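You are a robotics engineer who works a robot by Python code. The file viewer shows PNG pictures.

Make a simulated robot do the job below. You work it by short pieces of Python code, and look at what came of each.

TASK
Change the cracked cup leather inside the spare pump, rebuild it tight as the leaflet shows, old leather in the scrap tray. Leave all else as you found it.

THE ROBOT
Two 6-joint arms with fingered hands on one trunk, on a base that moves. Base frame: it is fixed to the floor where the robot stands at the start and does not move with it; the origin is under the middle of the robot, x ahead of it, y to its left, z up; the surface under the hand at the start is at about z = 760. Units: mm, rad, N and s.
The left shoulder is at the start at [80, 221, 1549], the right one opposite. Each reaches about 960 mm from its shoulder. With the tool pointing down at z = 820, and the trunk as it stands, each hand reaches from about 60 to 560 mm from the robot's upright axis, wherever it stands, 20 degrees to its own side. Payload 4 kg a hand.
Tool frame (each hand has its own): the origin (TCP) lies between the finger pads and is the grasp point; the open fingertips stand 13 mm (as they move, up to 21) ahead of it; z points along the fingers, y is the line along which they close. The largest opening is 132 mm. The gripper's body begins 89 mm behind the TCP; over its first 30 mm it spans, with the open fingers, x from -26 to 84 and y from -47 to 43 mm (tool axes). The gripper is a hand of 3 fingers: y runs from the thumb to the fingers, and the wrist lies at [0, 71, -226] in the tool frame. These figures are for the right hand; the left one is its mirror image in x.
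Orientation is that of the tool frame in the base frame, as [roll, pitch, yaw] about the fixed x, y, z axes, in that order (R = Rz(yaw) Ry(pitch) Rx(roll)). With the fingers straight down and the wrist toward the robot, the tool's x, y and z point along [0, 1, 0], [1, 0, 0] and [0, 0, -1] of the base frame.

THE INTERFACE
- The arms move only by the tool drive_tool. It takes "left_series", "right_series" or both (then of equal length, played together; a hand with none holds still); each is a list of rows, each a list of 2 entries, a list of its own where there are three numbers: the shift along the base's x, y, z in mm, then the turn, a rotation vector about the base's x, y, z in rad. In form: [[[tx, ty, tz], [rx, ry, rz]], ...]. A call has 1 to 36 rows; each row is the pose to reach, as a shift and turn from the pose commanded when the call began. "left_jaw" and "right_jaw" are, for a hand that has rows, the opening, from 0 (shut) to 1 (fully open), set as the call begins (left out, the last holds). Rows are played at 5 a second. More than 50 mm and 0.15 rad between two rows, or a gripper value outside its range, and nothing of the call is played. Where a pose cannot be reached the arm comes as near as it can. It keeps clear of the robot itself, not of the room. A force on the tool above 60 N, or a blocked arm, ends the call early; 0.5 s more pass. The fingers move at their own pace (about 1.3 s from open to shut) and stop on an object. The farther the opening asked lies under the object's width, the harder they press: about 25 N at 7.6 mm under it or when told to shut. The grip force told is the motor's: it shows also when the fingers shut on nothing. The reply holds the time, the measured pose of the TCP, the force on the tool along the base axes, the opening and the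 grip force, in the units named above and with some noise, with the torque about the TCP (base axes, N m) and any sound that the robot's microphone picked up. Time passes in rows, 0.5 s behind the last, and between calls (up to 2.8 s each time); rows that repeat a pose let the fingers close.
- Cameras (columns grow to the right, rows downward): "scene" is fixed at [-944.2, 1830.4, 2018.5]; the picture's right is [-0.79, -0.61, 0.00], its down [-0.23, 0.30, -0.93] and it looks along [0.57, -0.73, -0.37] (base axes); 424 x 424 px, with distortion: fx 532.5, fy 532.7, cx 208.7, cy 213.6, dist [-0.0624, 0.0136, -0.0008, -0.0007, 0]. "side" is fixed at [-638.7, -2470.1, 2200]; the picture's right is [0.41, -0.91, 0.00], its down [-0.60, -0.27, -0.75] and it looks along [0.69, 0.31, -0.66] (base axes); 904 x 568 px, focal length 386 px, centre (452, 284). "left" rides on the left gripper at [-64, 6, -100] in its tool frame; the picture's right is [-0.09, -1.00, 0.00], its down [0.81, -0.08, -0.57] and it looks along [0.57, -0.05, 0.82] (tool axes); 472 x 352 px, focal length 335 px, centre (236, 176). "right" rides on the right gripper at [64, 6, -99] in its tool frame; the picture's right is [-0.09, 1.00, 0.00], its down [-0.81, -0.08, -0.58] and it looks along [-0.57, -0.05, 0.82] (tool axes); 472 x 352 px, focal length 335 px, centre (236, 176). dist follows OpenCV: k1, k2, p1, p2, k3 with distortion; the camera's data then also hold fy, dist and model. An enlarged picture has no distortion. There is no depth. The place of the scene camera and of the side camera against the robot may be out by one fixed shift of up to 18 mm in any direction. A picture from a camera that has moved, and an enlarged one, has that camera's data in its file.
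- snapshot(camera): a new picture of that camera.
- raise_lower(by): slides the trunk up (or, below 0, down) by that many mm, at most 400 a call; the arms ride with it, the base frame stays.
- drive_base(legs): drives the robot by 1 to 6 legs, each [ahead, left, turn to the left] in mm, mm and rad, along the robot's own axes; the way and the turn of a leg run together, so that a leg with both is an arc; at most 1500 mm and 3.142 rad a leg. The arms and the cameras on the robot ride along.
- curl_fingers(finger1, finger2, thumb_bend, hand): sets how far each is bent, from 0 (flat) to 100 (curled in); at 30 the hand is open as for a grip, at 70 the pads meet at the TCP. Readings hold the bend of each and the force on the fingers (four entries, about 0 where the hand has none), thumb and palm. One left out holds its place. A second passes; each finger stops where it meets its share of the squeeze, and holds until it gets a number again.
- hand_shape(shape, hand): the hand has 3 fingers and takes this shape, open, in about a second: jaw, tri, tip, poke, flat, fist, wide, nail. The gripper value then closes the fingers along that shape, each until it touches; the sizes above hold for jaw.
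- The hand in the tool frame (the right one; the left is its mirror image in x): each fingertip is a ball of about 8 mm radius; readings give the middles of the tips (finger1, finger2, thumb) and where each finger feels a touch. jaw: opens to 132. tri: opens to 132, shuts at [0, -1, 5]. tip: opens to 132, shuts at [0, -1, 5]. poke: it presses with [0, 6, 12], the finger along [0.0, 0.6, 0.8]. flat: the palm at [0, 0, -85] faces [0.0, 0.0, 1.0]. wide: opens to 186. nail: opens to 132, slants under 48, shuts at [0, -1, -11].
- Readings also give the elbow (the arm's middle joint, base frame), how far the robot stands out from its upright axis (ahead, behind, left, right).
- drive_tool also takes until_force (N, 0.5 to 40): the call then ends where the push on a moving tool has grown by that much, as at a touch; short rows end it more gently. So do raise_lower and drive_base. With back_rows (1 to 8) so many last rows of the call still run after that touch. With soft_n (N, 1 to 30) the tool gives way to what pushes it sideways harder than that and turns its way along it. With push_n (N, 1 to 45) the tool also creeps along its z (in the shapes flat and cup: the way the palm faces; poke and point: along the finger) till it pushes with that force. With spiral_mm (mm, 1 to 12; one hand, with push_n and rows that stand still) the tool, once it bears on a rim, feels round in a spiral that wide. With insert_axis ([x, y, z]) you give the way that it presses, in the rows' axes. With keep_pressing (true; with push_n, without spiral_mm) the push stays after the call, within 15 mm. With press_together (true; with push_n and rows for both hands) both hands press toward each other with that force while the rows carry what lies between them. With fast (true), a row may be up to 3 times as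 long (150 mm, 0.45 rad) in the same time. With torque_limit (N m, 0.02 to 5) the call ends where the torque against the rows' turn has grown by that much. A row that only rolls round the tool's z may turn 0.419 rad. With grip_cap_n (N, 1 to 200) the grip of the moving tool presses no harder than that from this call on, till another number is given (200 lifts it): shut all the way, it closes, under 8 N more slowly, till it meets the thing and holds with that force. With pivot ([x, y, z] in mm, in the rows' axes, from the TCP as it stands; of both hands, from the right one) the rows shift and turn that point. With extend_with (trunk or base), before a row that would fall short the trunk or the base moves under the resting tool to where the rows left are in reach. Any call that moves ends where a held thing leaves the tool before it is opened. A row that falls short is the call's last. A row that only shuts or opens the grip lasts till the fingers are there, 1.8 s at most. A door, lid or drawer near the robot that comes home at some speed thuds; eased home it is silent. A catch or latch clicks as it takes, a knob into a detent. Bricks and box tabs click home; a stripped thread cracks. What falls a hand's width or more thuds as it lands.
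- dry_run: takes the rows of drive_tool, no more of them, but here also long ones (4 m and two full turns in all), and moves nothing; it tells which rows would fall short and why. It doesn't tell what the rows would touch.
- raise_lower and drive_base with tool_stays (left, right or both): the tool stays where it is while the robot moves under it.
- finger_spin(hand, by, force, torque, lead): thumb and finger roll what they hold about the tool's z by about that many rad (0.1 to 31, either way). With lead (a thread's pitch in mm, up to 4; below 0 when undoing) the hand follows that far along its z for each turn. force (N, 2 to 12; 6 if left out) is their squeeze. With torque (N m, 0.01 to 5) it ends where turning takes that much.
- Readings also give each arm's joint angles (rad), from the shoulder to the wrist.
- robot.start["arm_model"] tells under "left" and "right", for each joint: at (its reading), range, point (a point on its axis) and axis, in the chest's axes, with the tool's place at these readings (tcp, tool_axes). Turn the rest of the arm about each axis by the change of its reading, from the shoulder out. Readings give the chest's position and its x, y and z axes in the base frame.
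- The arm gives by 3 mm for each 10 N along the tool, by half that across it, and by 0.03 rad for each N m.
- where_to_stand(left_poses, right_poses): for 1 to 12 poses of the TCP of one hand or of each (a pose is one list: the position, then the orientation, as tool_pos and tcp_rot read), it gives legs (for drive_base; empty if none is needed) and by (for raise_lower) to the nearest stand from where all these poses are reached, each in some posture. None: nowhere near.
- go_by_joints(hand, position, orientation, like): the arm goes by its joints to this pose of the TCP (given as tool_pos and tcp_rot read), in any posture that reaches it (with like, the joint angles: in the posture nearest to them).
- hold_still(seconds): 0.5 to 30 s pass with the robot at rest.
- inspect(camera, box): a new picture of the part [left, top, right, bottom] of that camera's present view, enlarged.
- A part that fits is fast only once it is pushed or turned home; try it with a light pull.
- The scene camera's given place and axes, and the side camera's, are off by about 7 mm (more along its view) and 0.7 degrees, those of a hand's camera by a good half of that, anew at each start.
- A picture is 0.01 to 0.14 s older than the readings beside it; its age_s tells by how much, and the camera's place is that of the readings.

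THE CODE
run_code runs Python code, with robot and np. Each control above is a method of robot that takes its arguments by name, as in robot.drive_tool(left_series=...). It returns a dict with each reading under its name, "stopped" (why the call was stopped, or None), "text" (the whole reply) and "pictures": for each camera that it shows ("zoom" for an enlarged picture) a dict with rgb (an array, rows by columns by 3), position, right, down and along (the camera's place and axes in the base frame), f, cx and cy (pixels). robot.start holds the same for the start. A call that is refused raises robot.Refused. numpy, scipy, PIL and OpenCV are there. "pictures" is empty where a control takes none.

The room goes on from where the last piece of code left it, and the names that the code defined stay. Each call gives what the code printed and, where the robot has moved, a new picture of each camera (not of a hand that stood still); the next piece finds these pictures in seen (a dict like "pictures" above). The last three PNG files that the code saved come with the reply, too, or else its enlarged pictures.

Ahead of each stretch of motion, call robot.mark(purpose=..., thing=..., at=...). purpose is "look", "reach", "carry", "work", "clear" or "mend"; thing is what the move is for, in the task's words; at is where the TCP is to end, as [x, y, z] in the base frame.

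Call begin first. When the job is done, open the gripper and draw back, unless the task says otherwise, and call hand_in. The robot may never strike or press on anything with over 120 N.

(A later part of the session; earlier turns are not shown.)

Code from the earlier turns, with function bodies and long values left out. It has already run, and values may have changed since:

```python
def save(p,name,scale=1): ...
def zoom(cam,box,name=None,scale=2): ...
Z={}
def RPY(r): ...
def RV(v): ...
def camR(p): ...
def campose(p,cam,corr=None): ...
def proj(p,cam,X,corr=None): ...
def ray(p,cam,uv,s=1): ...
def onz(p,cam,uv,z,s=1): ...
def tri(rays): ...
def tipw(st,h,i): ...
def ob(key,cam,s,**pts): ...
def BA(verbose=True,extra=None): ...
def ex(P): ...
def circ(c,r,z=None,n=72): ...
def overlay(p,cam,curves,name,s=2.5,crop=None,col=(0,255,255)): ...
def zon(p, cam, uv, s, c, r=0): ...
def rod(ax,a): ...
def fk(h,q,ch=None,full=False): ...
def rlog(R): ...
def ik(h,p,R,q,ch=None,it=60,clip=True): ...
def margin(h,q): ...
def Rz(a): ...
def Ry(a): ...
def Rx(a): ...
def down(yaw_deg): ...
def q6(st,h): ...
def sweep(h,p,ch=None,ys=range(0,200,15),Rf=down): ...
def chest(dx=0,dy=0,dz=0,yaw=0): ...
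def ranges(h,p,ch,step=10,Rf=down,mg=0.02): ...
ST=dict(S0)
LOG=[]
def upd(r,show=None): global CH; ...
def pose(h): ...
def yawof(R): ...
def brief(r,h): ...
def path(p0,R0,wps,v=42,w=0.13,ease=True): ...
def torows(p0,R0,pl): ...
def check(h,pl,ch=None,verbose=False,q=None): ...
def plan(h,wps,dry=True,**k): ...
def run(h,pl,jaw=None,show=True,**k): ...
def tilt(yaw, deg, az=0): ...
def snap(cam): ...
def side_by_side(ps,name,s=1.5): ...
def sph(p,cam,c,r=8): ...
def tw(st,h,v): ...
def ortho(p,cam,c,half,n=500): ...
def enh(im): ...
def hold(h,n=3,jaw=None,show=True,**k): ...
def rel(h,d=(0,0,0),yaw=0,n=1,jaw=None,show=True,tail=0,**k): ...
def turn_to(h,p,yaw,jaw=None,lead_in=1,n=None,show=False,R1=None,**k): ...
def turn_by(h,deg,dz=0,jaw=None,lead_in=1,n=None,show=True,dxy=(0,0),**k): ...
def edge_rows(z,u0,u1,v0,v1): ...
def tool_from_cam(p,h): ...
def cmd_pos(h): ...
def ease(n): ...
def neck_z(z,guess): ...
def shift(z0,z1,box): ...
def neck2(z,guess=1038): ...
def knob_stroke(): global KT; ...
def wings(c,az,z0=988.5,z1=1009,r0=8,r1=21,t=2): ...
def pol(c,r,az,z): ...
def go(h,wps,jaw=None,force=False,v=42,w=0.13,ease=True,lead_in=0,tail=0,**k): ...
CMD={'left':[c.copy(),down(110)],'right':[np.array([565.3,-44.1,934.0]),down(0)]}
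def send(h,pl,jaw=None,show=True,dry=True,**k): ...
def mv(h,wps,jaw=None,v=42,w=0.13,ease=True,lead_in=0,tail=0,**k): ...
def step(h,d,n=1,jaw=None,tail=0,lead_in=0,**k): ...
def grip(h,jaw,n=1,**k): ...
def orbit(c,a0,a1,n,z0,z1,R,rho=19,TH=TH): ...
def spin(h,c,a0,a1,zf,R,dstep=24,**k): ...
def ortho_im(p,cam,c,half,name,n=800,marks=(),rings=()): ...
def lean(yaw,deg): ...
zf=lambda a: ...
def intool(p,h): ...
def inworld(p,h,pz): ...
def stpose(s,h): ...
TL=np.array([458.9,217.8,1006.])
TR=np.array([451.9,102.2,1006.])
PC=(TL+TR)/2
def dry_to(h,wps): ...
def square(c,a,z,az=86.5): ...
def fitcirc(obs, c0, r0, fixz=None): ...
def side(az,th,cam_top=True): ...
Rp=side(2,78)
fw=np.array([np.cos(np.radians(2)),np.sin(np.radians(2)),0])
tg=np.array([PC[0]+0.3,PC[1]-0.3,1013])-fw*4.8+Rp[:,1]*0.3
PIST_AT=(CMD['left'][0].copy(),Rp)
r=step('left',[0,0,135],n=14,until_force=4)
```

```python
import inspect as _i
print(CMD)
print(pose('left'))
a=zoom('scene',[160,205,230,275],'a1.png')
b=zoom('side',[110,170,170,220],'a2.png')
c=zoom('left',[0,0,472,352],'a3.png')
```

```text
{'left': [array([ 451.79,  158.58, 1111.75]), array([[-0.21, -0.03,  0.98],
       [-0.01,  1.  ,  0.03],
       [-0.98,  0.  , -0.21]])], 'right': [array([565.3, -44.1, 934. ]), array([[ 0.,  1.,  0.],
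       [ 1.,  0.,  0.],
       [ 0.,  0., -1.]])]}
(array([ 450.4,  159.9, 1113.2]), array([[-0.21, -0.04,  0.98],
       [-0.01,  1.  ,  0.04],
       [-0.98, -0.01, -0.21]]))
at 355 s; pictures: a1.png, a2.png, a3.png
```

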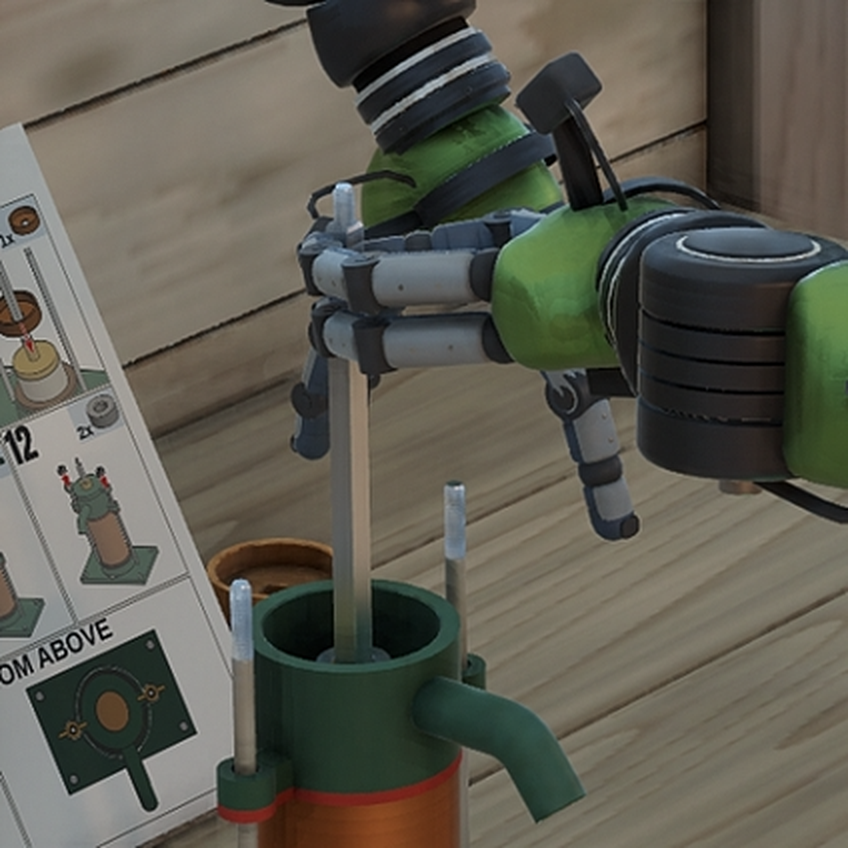

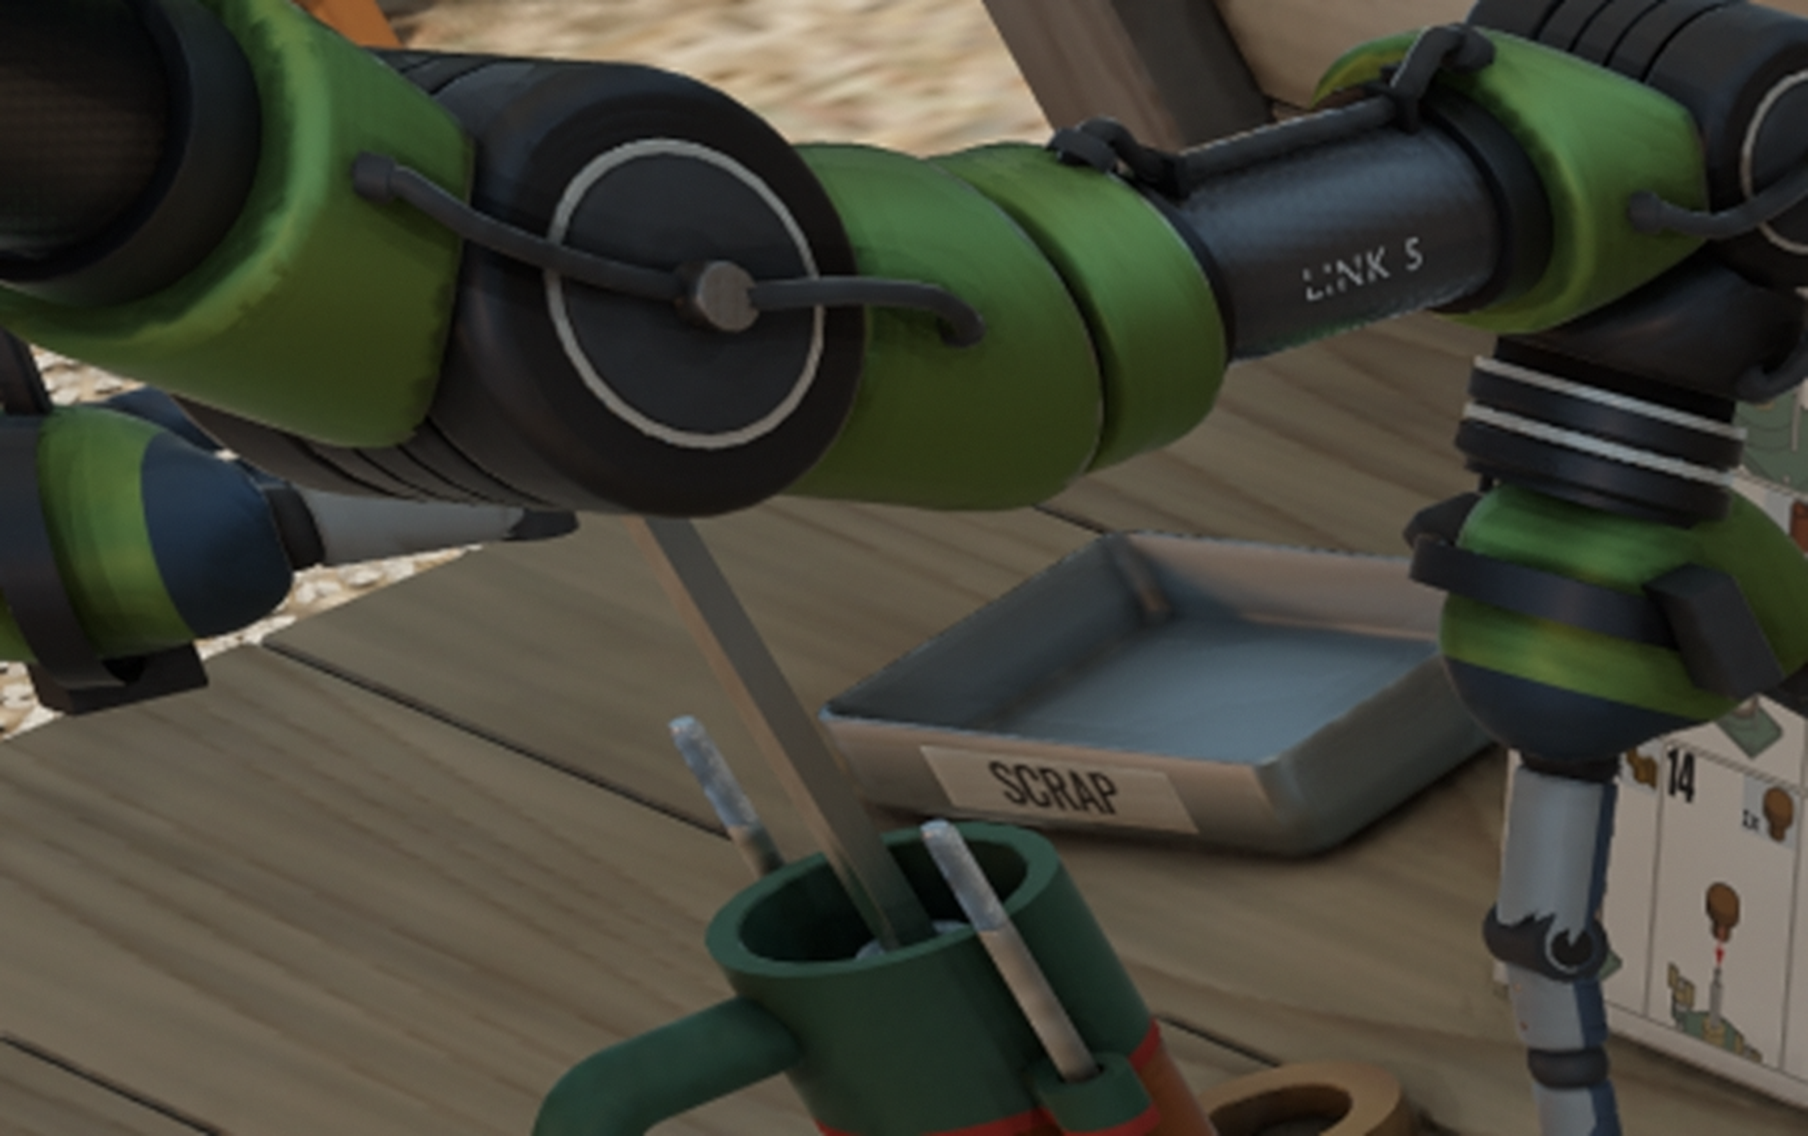

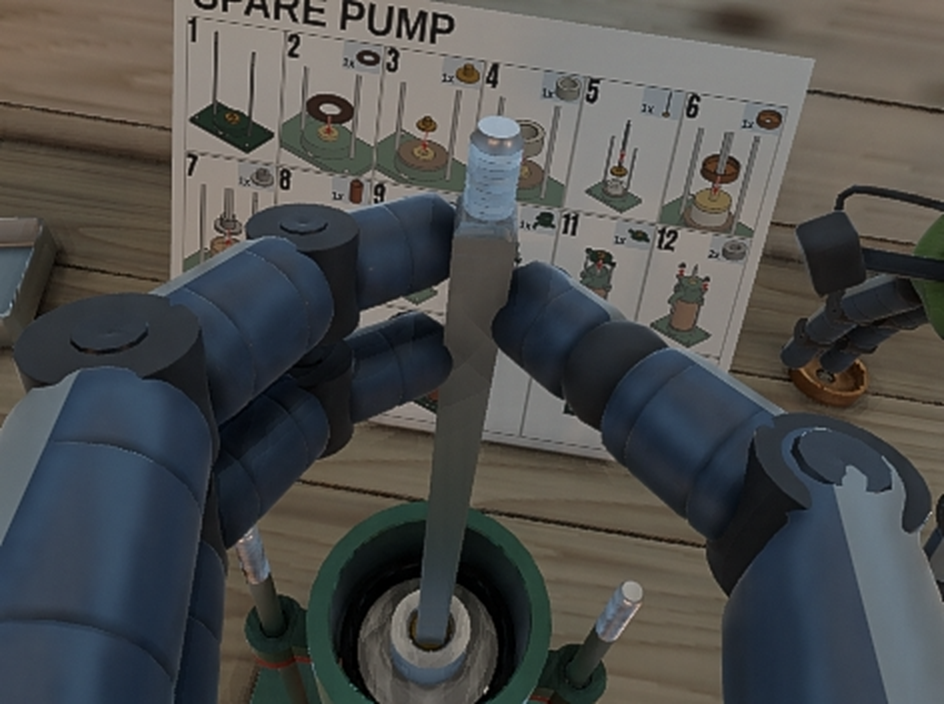

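```python
c=zoom('left',[150,240,282,352],'a1.png')
import PIL.Image as I
im=c['rgb'].astype(float)
im2=np.clip((im/255)**0.5*255,0,255).astype(np.uint8)
I.fromarray(im2).resize((im2.shape[1]*2,im2.shape[0]*2),I.LANCZOS).save('a2.png')
d=zoom('left',[200,50,310,200],'a3.png')
print(im.shape)
for l in LOG[-3:]:
    print(l if isinstance(l,str) else (l.get('text') if isinstance(l,dict) else l))
```

```text
(352, 472, 3)
t: 349.8
left_tool_pos: [452.2, 158.9, 1013.6]
left_tcp_rot: [-3.113, 1.36, -3.075]
left_contact_force: [0.0, -1.4, 1.4]
left_mean force: [-0.05, -0.21, 0.37]
left_torque: [0.01, -0.01, 0.06]
left_grip_width: 6.6
left_gripper_force: 18.1
left_shape: jaw
left_bend: [68.0, 69.0, 68.0]
left_finger forces: [8.7, 7.6, 0.0, 0.0, 17.3, 0.0]
left_fingertips: [[-12.0, 10.9, 5.3], [12.2, 10.8, 5.3], [0.1, -10.2, 3.5]]
left_touch: [[-11.4, 6.3, 6.6], [10.6, 6.5, 4.7], [0.5, -4.1, 2.8]]
left_joint angles: [0.0, -0.55, 0.0, 1.784, 1.744, -0.674, -0.204]
left_elbow: [-82.2, 221.9, 1212.1]
right_tool_pos: [564.8, -44.9, 932.8]
right_tcp_rot: [-3.14, 0.002, 1.571]
right_contact_force: [0.0, -0.8, -0.3]
right_mean force: [-0.1, 0.1, 0.02]
right_torque: [-0.01, -0.01, 0.0]
right_grip_width: 131.7
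right_gripper_force: 0.1
right_shape: jaw
right_bend: [30.0, 30.0, 30.0]
right_finger forces: [0.0, 0.0, 0.0, 0.0, 0.0, 0.0]
right_fingertips: [[12.0, 73.4, 5.6], [-12.0, 74.0, 5.1], [-0.3, -74.3, 3.3]]
right_joint angles: [-0.307, 0.648, 0.0, 0.7, 0.216, -2.014, 0.332]
right_elbow: [325.8, -139.5, 1273.7]
left joints allow a turn about the tool's z of: [4.887, -0.873]
trunk travel left (down, up): [-802.0, 38.0]
robot x, y, heading: [-0.5, 2.1, 0.001]
stands out: [699.0, 290.0, 293.0, 310.0]
chest position: [1.7, 1.0, 1548.8]
chest axes: [[1.0, 0.0, -0.0017], [0.0, 1.0, -0.0004], [0.0017, 0.0004, 1.0]]
t: 351.5
left_tool_pos: [450.9, 161.0, 1042.2]
left_tcp_rot: [-3.116, 1.356, -3.079]
left_contact_force: [0.1, -0.6, -5.4]
left_torque: [0.01, 0.03, 0.01]
left_grip_width: 6.7
left_gripper_force: 18.1
left_shape: jaw
left_bend: [68.0, 68.0, 68.0]
left_finger forces: [8.6, 8.4, 0.1, 0.0, 17.0, 0.0]
left_fingertips: [[-12.0, 10.9, 5.3], [12.2, 10.8, 5.3], [0.1, -10.2, 3.5]]
left_touch: [[-12.2, 6.0, 4.8], [11.6, 6.3, 4.7], [0.0, -4.3, 2.3]]
left_joint angles: [0.002, -0.583, 0.0, 1.894, 1.644, -0.667, -0.079]
left_elbow: [-97.8, 225.0, 1217.0]
right_tool_pos: [565.0, -44.7, 932.7]
right_tcp_rot: [-3.14, 0.002, 1.571]
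right_contact_force: [0.2, 0.0, -0.9]
right_torque: [-0.02, -0.01, -0.01]
right_grip_width: 131.7
right_gripper_force: 0.1
right_shape: jaw
right_bend: [30.0, 30.0, 30.0]
right_finger forces: [0.0, 0.0, 0.0, 0.0, 0.0, 0.0]
right_fingertips: [[12.0, 73.4, 5.6], [-12.0, 74.0, 5.1], [-0.3, -74.3, 3.3]]
right_joint angles: [-0.307, 0.646, 0.0, 0.703, 0.216, -2.014, 0.333]
right_elbow: [325.8, -139.5, 1273.7]
left joints allow a turn about the tool's z of: [4.887, -0.873]
trunk travel left (down, up): [-802.0, 38.0]
robot x, y, heading: [-0.5, 2.1, 0.001]
stands out: [699.0, 290.0, 294.0, 310.0]
chest position: [4.0, 0.9, 1550.1]
chest axes: [[1.0, 0.0, -0.0021], [0.0, 1.0, -0.0006], [0.0021, 0.0006, 1.0]]
t: 355.2
left_tool_pos: [450.4, 159.9, 1113.2]
left_tcp_rot: [-3.116, 1.357, -3.078]
left_contact_force: [0.3, -0.6, -6.6]
left_torque: [-0.01, 0.06, -0.02]
left_grip_width: 6.0
left_gripper_force: 18.1
left_shape: jaw
left_bend: [69.0, 69.0, 68.0]
left_finger forces: [8.6, 7.8, 0.1, 0.1, 16.2, 0.1]
left_fingertips: [[-11.8, 9.1, 5.7], [12.6, 9.3, 4.4], [0.4, -10.8, 4.4]]
left_touch: [[-10.4, 4.6, 5.2], [12.3, 5.2, 4.4], [-0.5, -5.0, 3.5]]
left_joint angles: [0.007, -0.637, 0.0, 2.129, 1.415, -0.679, 0.211]
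left_elbow: [-116.5, 218.5, 1223.8]
right_tool_pos: [564.8, -44.7, 932.5]
right_tcp_rot: [-3.14, 0.002, 1.571]
right_contact_force: [-0.6, -0.1, -0.1]
right_torque: [0.0, -0.02, -0.01]
right_grip_width: 131.7
right_gripper_force: 0.1
right_shape: jaw
right_bend: [30.0, 30.0, 30.0]
right_finger forces: [0.1, 0.1, 0.1, 0.1, 0.0, 0.0]
right_fingertips: [[12.0, 73.4, 5.6], [-12.0, 74.0, 5.1], [-0.3, -74.3, 3.3]]
right_joint angles: [-0.307, 0.646, 0.0, 0.702, 0.216, -2.014, 0.333]
right_elbow: [325.8, -139.5, 1273.7]
left joints allow a turn about the tool's z of: [4.887, -0.873]
trunk travel left (down, up): [-802.0, 38.0]
robot x, y, heading: [-0.5, 2.1, 0.001]
stands out: [699.0, 290.0, 294.0, 310.0]
chest position: [3.9, 0.9, 1550.1]
chest axes: [[1.0, 0.0, -0.0021], [0.0, 1.0, -0.0006], [0.0021, 0.0006, 1.0]]
stopped in row 9 (left hand): the force on the tool changed by as much as was asked; the commanded pose now lies on the row's line, as far along as the tool got
at 355 s; pictures: a1.png, a2.png, a3.png
```

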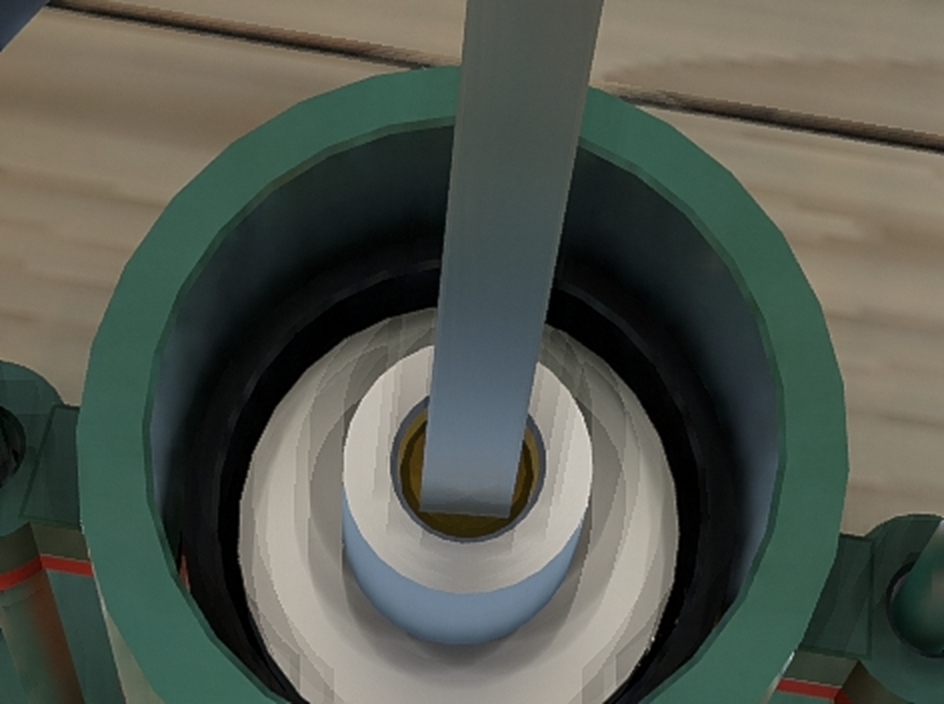

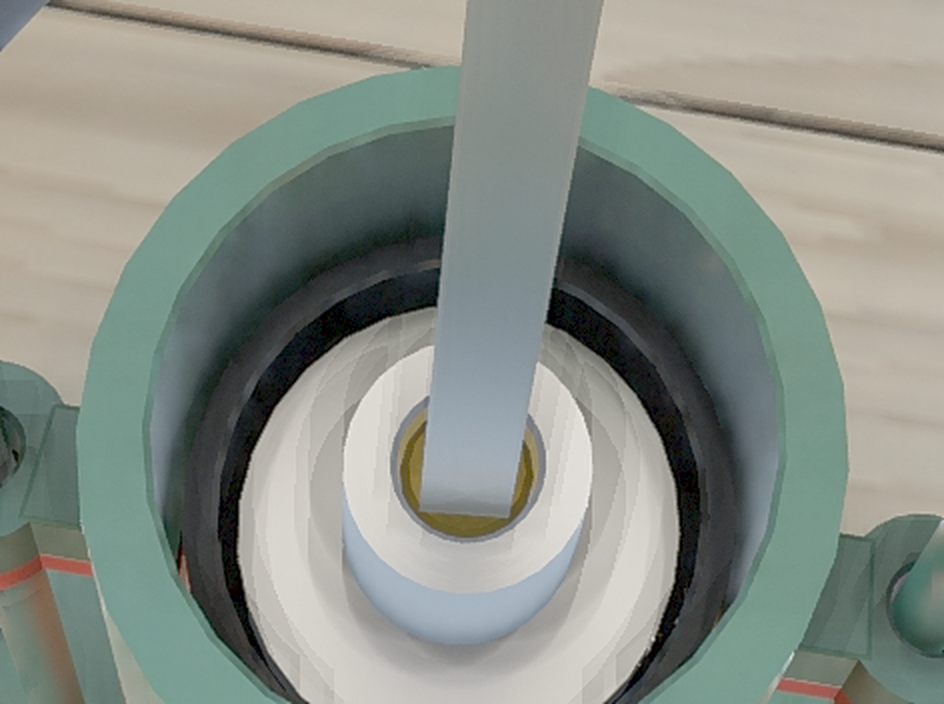

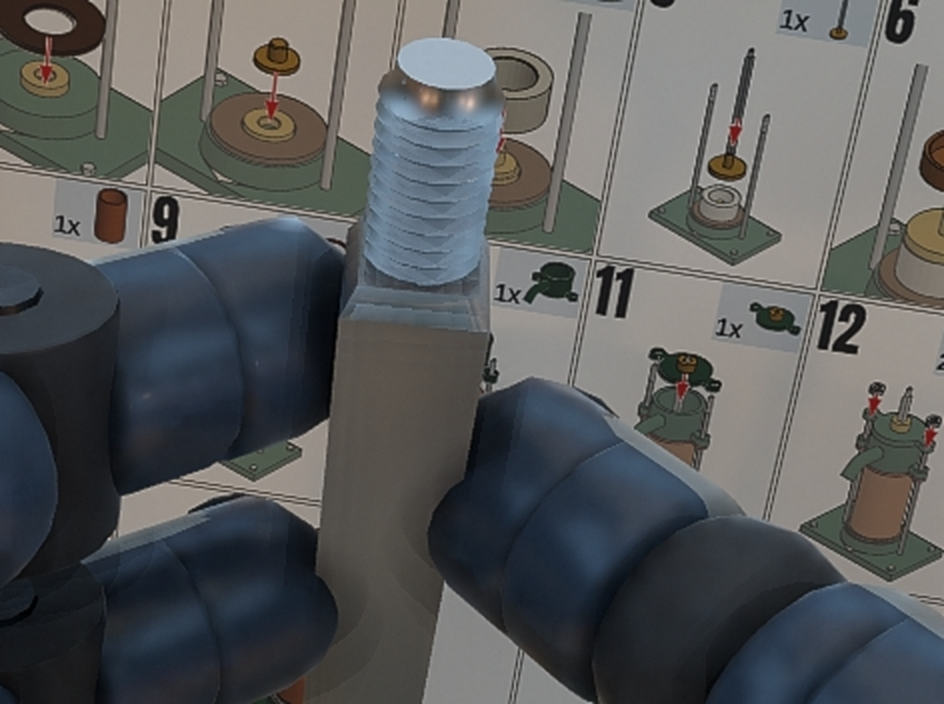

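```python
from scipy.optimize import least_squares
def fit_r(p,cam,pts,s,r,z0,c0=PC):
    # unknown centre and z, known radius
    def f(v):
        return [np.linalg.norm(onz(p,cam,uv,v[2],s)[:2]-v[:2])-r for uv in pts]
    o=least_squares(f,[c0[0],c0[1],z0]); return o.x.round(1),np.round(o.fun,2)
def fit_z(p,cam,pts,s,z,c0=PC):
    P=np.array([onz(p,cam,uv,z,s)[:2] for uv in pts])
    o=least_squares(lambda v:np.linalg.norm(P-v[:2],axis=1)-v[2],[c0[0],c0[1],20]); return o.x.round(1),np.round(o.fun,2)
head_o=[(78,430),(92,345),(165,193),(330,83),(455,66),(680,140),(805,282),(848,460),(830,575),(105,605),(165,690)]
head_i=[(143,440),(155,350),(215,228),(350,135),(445,118),(650,172),(748,290),(783,450),(770,530),(165,570),(215,648)]
print('head o',fit_z(c,'left',head_o,2,969)); print('head i',fit_z(c,'left',head_i,2,969))
print('head o r41',fit_r(c,'left',head_o,2,41,969))
sl=[(343,470),(362,400),(425,346),(545,366),(590,440),(575,530),(470,592),(375,548)]
for z in (940,945,950,955): print('sleeve',z,fit_z(c,'left',sl,2,z))
fl=[(240,530),(265,420),(340,335),(430,306),(560,330),(640,410),(680,540),(660,640),(265,655)]
for z in (915,920,925,930): print('flange',z,fit_z(c,'left',fl,2,z))
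lr=[(222,500),(240,405),(320,305),(430,272),(570,292),(660,380),(700,500),(690,600)]
for z in (915,920,925,930,935): print('leather in',z,fit_z(c,'left',lr,2,z))
lo=[(186,520),(205,400),(300,285),(430,240),(575,258),(690,365),(735,500),(725,590)]
for z in (915,920,925,930,935): print('leather out',z,fit_z(c,'left',lo,2,z))
```

```text
head o (array([457.7, 160.7,  40.9]), array([-0.25, -0.19,  0.87,  0.57, -0.27, -0.9 , -0.29,  0.37,  0.64,  0.07, -0.62]))
head i (array([457.5, 160.7,  34.3]), array([-0.31, -0.24,  0.34,  0.13, -0.3 ,  0.26, -0.13, -0.06,  0.02,  0.2 ,  0.09]))
head o r41 (array([457.8, 160.7, 968.7]), array([-0.26, -0.19,  0.87,  0.57, -0.27, -0.91, -0.3 ,  0.36,  0.63,  0.06, -0.63]))
sleeve 940 (array([462.4, 159.6,  14.8]), array([ 0.06, -0.03,  0.09, -0.09, -0.03,  0.06,  0.06, -0.14]))
sleeve 945 (array([460.6, 159.7,  14.5]), array([ 0.06, -0.03,  0.09, -0.08, -0.03,  0.06,  0.06, -0.13]))
sleeve 950 (array([458.7, 159.7,  14.2]), array([ 0.06, -0.03,  0.09, -0.08, -0.03,  0.06,  0.06, -0.13]))
sleeve 955 (array([456.9, 159.8,  13.9]), array([ 0.06, -0.02,  0.09, -0.08, -0.03,  0.06,  0.05, -0.13]))
flange 915 (array([464.1, 159.8,  28.5]), array([-0.68,  0.1 ,  0.69,  0.11, -0.11, -0.71, -0.01,  0.58,  0.02]))
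flange 920 (array([462.4, 159.8,  28. ]), array([-0.66,  0.1 ,  0.68,  0.11, -0.1 , -0.7 , -0.01,  0.57,  0.02]))
flange 925 (array([460.7, 159.9,  27.4]), array([-0.65,  0.1 ,  0.67,  0.11, -0.1 , -0.68, -0.01,  0.56,  0.02]))
flange 930 (array([459. , 159.9,  26.9]), array([-0.64,  0.09,  0.65,  0.1 , -0.1 , -0.67, -0.01,  0.55,  0.02]))
leather in 915 (array([466.9, 159.9,  31.2]), array([-0.71,  0.28,  0.89, -0.52,  0.11, -0.42, -0.1 ,  0.48]))
leather in 920 (array([465.1, 159.9,  30.6]), array([-0.69,  0.28,  0.87, -0.51,  0.11, -0.42, -0.1 ,  0.47]))
leather in 925 (array([463.4, 160. ,  30.1]), array([-0.68,  0.27,  0.85, -0.5 ,  0.11, -0.41, -0.1 ,  0.46]))
leather in 930 (array([461.6, 160. ,  29.5]), array([-0.67,  0.27,  0.84, -0.49,  0.1 , -0.4 , -0.1 ,  0.45]))
leather in 935 (array([459.9, 160. ,  29. ]), array([-0.66,  0.26,  0.82, -0.48,  0.1 , -0.39, -0.1 ,  0.44]))
leather out 915 (array([467.3, 159.9,  35.5]), array([-0.48,  0.46,  0.33, -0.53,  0.24, -0.26,  0.16,  0.07]))
leather out 920 (array([465.5, 159.9,  34.8]), array([-0.47,  0.46,  0.33, -0.52,  0.24, -0.26,  0.16,  0.07]))
leather out 925 (array([463.8, 159.9,  34.2]), array([-0.46,  0.45,  0.32, -0.51,  0.23, -0.25,  0.15,  0.07]))
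leather out 930 (array([462. , 160. ,  33.6]), array([-0.45,  0.44,  0.31, -0.5 ,  0.23, -0.25,  0.15,  0.07]))
leather out 935 (array([460.2, 160. ,  32.9]), array([-0.44,  0.43,  0.31, -0.49,  0.23, -0.25,  0.15,  0.07]))
at 355 s; pictures: none, as the robot has not moved
```

```python
def gam(p,name,g=0.5,s=2):
    im=p['rgb'].astype(float); im2=np.clip((im/255)**g*255,0,255).astype(np.uint8)
    I.fromarray(im2).resize((int(im2.shape[1]*s),int(im2.shape[0]*s)),I.LANCZOS).save(name)
b=zoom('side',[128,202,150,216],'a1.png',1); gam(b,'a1.png',0.55,1.2)
a=zoom('scene',[177,250,211,276],'a2.png',1); gam(a,'a2.png',0.55,2)
print(list(Z.keys()))
r=robot.hold_still(seconds=1.0); upd(r)
print(r['left_mean force'],r['left_tool_pos'],r['left_torque'])
```

```text
['sc_pump', 'si_pump', 'l0', 'r0', 'sc_all', 'si_all', 'sc_leaf', 'si_lea', 'si_H2', 'sc_H1', 'l1', 'sc_l2', 'sc_h1', 'l1a', 'l1b', 'l1c', 'k0', 'lk0', 'k1', 'lk1', 'lk2', 'lk3', 'k2', 'k3', 'k4', 'k5', 'k6', 'lk6', 'lk7', 'k7', 'n0', 'lk2full', 'n1', 'ln1', 'n1s', 'ln2', 'n2', 'ln3', 'n3', 'n4', 'n5', 'n6', 'ln6', 'ln7', 'n7', 'ln8', 'ln9', 'n9', 'ln10', 'n10', 'n11', 'n12', 'ln11', 'ln12', 'ln13', 'ln14', 'ln15', 'n15', 'ln16', 'n16', 'ln17', 'n17', 'ln18', 'ln19', 'n19', 'ln20', 'ln21', 'ln22', 'ln23', 'ln24', 'n24', 'ln25', 'ln26', 'ln27', 'ln28', 'ln29', 'ln30', 'n30', 'ln31', 'ln32', 'ln33', 'll1', 'sl1', 'll2', 'll3', 'sl3', 'sl4', 'll4', 'll5', 'll6', 'sl6', 'sl7', 'in0', 'll7', 'sl8', 'lid_s', 'lid_h', 'bore', 'lp1', 'sp1', 'lp1z', 'lp2', 'lp3', 'lp4', 'sp4', 'sp4b', 'lp5', 'lp6', 'lp7', 'sp7', 'sp7s']
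[-0.09, 0.13, -6.07] [450.4, 160.0, 1112.8] [-0.01, 0.02, 0.03]
at 356 s; pictures: scene, side, a1.png, a2.png
```

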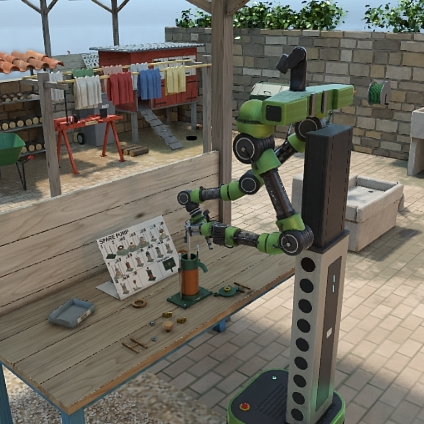

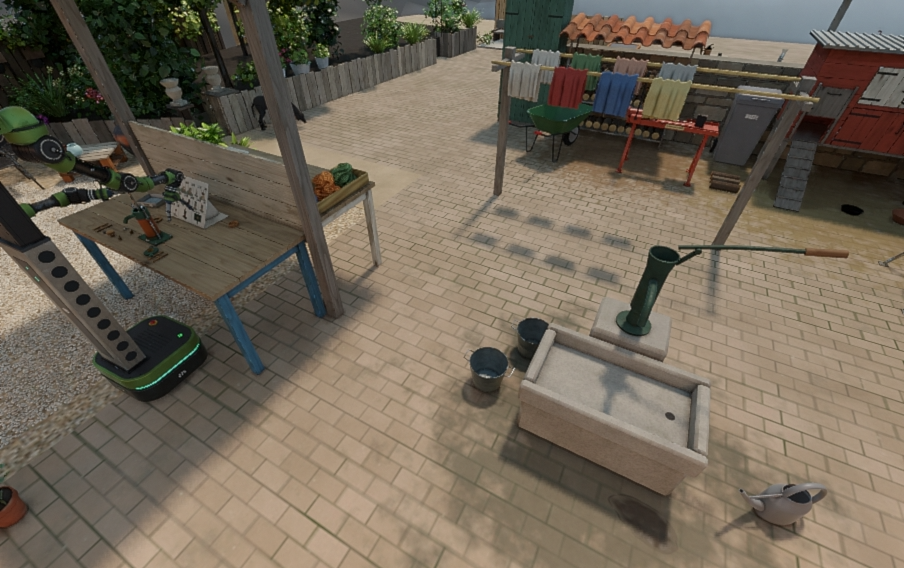

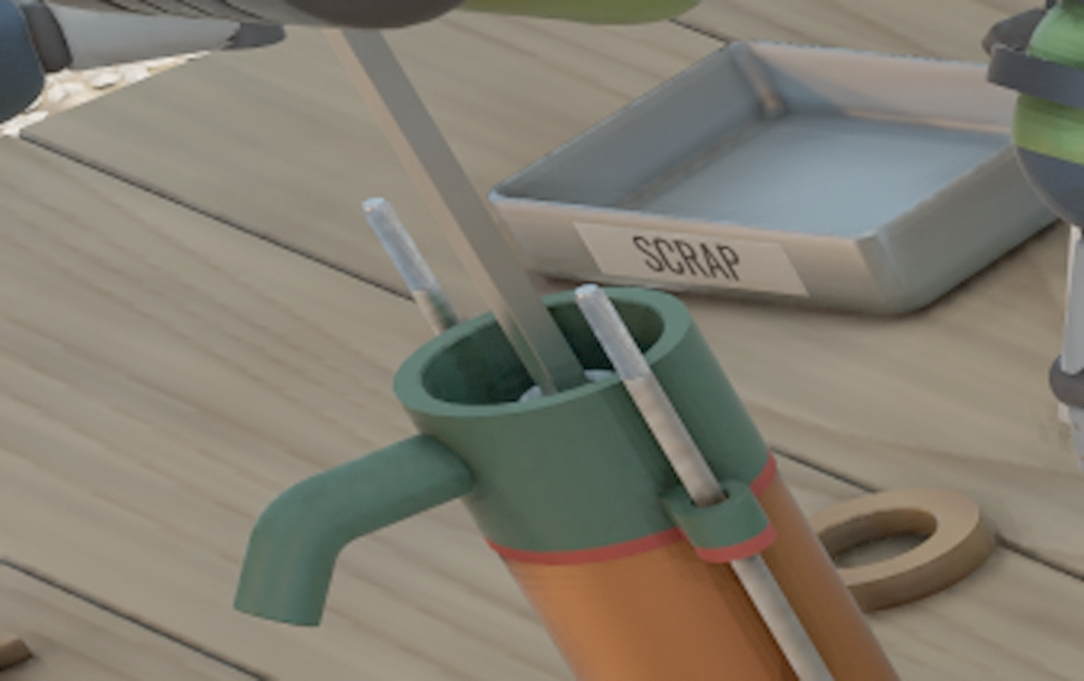

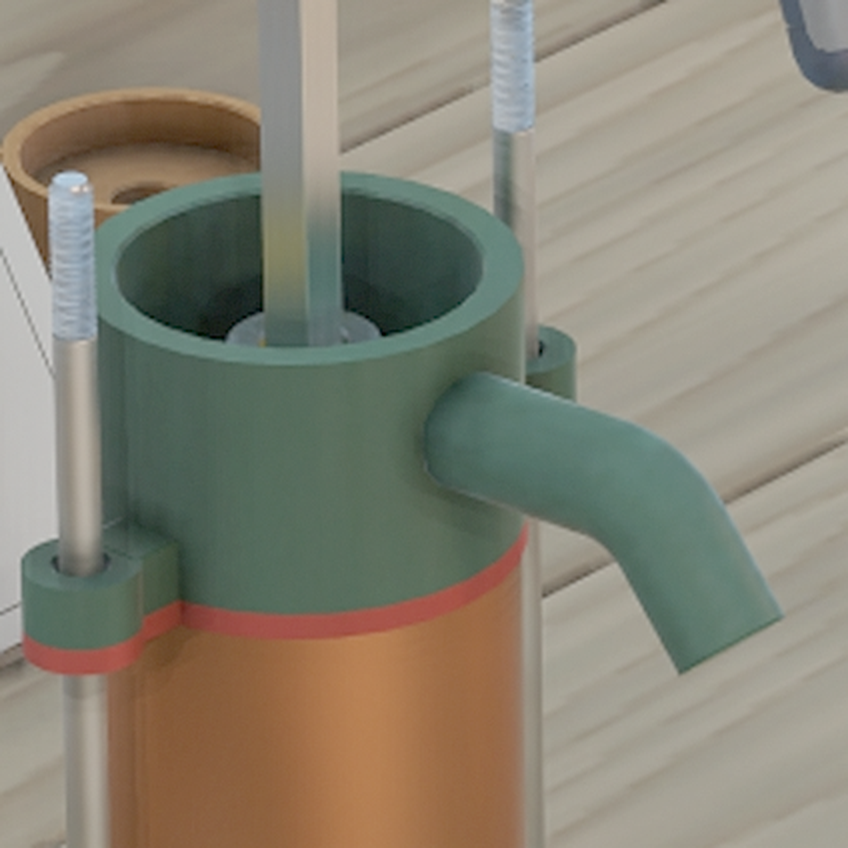

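```python
for k in ['bore','in0','ll7','lp1','lp1z','ll6']:
    print(k,Z[k]['position'],Z[k]['along'],Z[k]['f'],Z[k]['rgb'].shape)
gam(Z['bore'],'a1.png',0.55,1.5); gam(Z['in0'],'a2.png',0.55,1.5); gam(Z['lp1'],'a3.png',0.55,2)
```

```text
bore [-944.2 1830.4 2018.5] [ 0.57 -0.73 -0.37] 6259.2 (424, 424, 3)
in0 [ 495.8  211.4 1172.9] [-0.34 -0.46 -0.82] 1316.2 (352, 472, 3)
ll7 [ 404.3  -10.5 1068.6] [-0.55 -0.17 -0.82] 334.6 (352, 472, 3)
lp1 [ 365.7  162.8 1119.9] [ 0.55 -0.03 -0.84] 334.6 (352, 472, 3)
lp1z [ 365.7  162.8 1119.9] [ 0.55 -0.03 -0.84] 785.3 (352, 472, 3)
ll6 [ 495.8  211.4 1172.9] [-0.34 -0.46 -0.82] 334.6 (352, 472, 3)
at 356 s; pictures: a1.png, a2.png, a3.png
```

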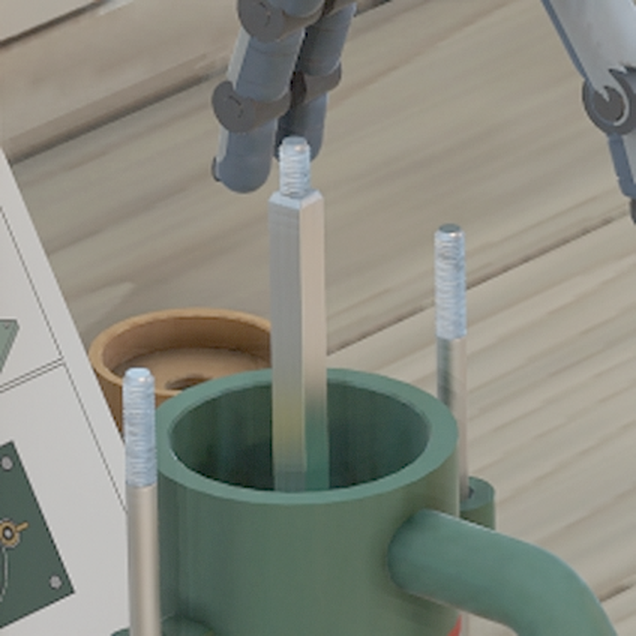

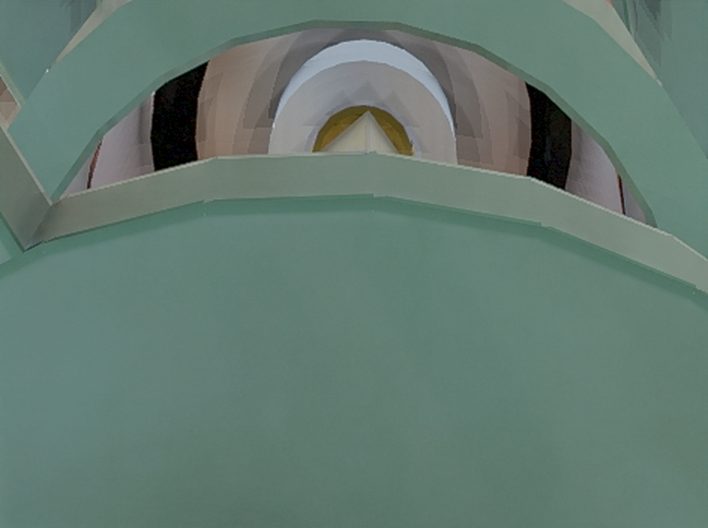

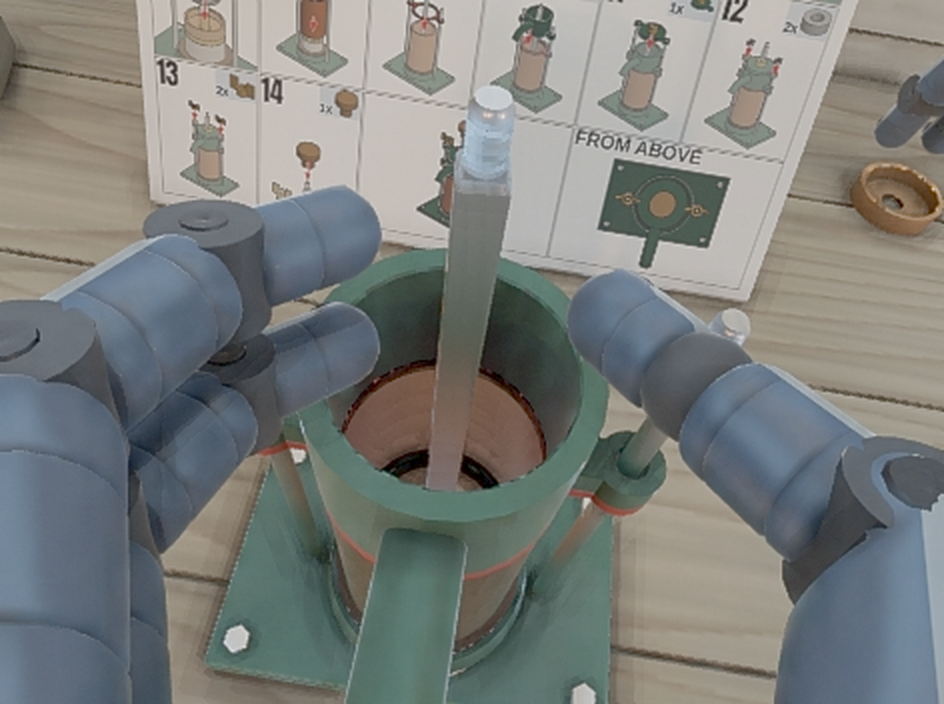

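```python
now=snap('left'); Z['lp8']=now
ims=[]
for k in ['lp5','lp6','lp7','lp8']:
    p=Z[k]; print(k,p['position'],p['f'],p['rgb'].shape)
    if p['f']<400: ims.append(p['rgb'][30:200,200:310])
W=np.concatenate(ims,1)
I.fromarray(W).resize((W.shape[1]*4,W.shape[0]*4),I.LANCZOS).save('a1.png')
print(LOG[-1] if isinstance(LOG[-1],str) else LOG[-1]['text'])
```

```text
lp5 [ 369.2  161.7 1095.2] 334.6 (352, 472, 3)
lp6 [ 368.8  163.2 1125.4] 334.6 (352, 472, 3)
lp7 [ 369.1  162.3 1195.5] 334.6 (352, 472, 3)
lp8 [ 369.2  162.4 1195.3] 334.6 (352, 472, 3)
t: 356.2
left_tool_pos: [450.4, 160.0, 1112.8]
left_tcp_rot: [-3.108, 1.356, -3.071]
left_contact_force: [-0.5, 0.9, -5.4]
left_mean force: [-0.09, 0.13, -6.07]
left_torque: [-0.01, 0.02, 0.03]
left_grip_width: 6.0
left_gripper_force: 17.9
left_shape: jaw
left_bend: [69.0, 69.0, 68.0]
left_finger forces: [8.6, 7.9, 0.1, 0.1, 16.4, 0.0]
left_fingertips: [[-11.8, 9.1, 5.7], [12.6, 9.3, 4.4], [0.4, -10.8, 4.4]]
left_touch: [[-11.0, 4.9, 4.9], [12.4, 4.5, 3.7], [0.1, -5.1, 3.8]]
left_joint angles: [0.007, -0.637, 0.0, 2.129, 1.415, -0.679, 0.211]
left_elbow: [-116.5, 218.5, 1223.8]
right_tool_pos: [565.0, -44.7, 932.5]
right_tcp_rot: [-3.14, 0.002, 1.571]
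right_contact_force: [-0.2, 0.3, -0.6]
right_mean force: [0.25, 0.03, -0.07]
right_torque: [0.05, -0.01, 0.0]
right_grip_width: 131.7
right_gripper_force: 0.1
right_shape: jaw
right_bend: [30.0, 30.0, 30.0]
right_finger forces: [0.1, 0.1, 0.0, 0.0, 0.1, 0.1]
right_fingertips: [[12.0, 73.4, 5.6], [-12.0, 74.0, 5.1], [-0.3, -74.3, 3.3]]
right_joint angles: [-0.307, 0.646, 0.0, 0.702, 0.216, -2.014, 0.333]
right_elbow: [325.8, -139.5, 1273.7]
trunk travel left (down, up): [-802.0, 38.0]
robot x, y, heading: [-0.5, 2.1, 0.001]
stands out: [699.0, 290.0, 294.0, 310.0]
chest position: [4.1, 1.0, 1550.1]
chest axes: [[1.0, 0.0, -0.0022], [0.0, 1.0, -0.0006], [0.0022, 0.0006, 1.0]]
at 356 s; pictures: a1.png
```

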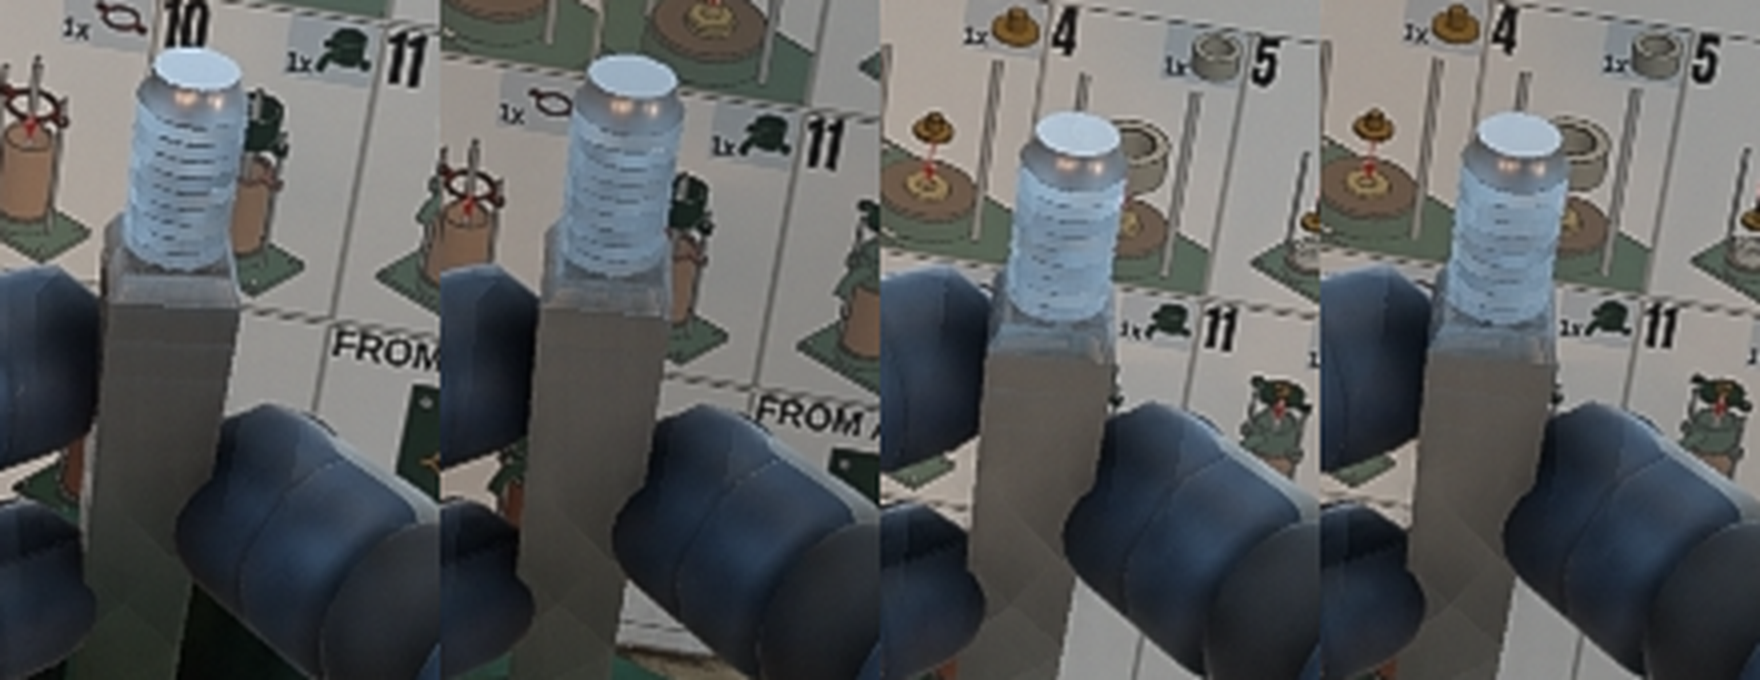

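```python
robot.mark(purpose='mend',thing='piston',at=[454.8,158.6,1122])
p0,R0=CMD['left']; p0=p0.copy()
pl=[(p0+np.array([1.5,0,0]),R0),(p0+np.array([3,0,0]),R0)]+[(p0+np.array([3,0,0.8*i]),R0) for i in range(1,15)]
r=send('left',pl,until_force=2.5)
print(r['stopped'],r['left_tool_pos'],r['left_contact_force'],r['left_torque'],CMD['left'][0])
c=zoom('left',[150,240,282,352],'a1.png'); gam(c,'a1.png',0.55,2); Z['lp9z']=c; Z['lp9']=snap('left')
a=zoom('scene',[177,250,211,276],'a2.png',1); gam(a,'a2.png',0.55,2)
```

```text
t=358.9 p=[ 454.5  160.1 1115.9] cmd=[ 454.79  158.58 1116.17] yaw=92.2 dR=[-0.42  0.23  0.22] F=[-0.9, -0.2, -7.3] Fm=None T=[-0.02, 0.04, 0.03] w=6.0 ff=[8.7, 7.8, 0.0, 0.0, 16.5, 0.0] STOP stopped in row 11 (left hand): the force on the tool changed by as muc 
stopped in row 11 (left hand): the force on the tool changed by as much as was asked; the commanded pose now lies on the row's line, as far along as the tool got [454.5, 160.1, 1115.9] [-0.9, -0.2, -7.3] [-0.02, 0.04, 0.03] [ 454.79  158.58 1116.17]
at 359 s; pictures: scene, left, side, a1.png, a2.png
```

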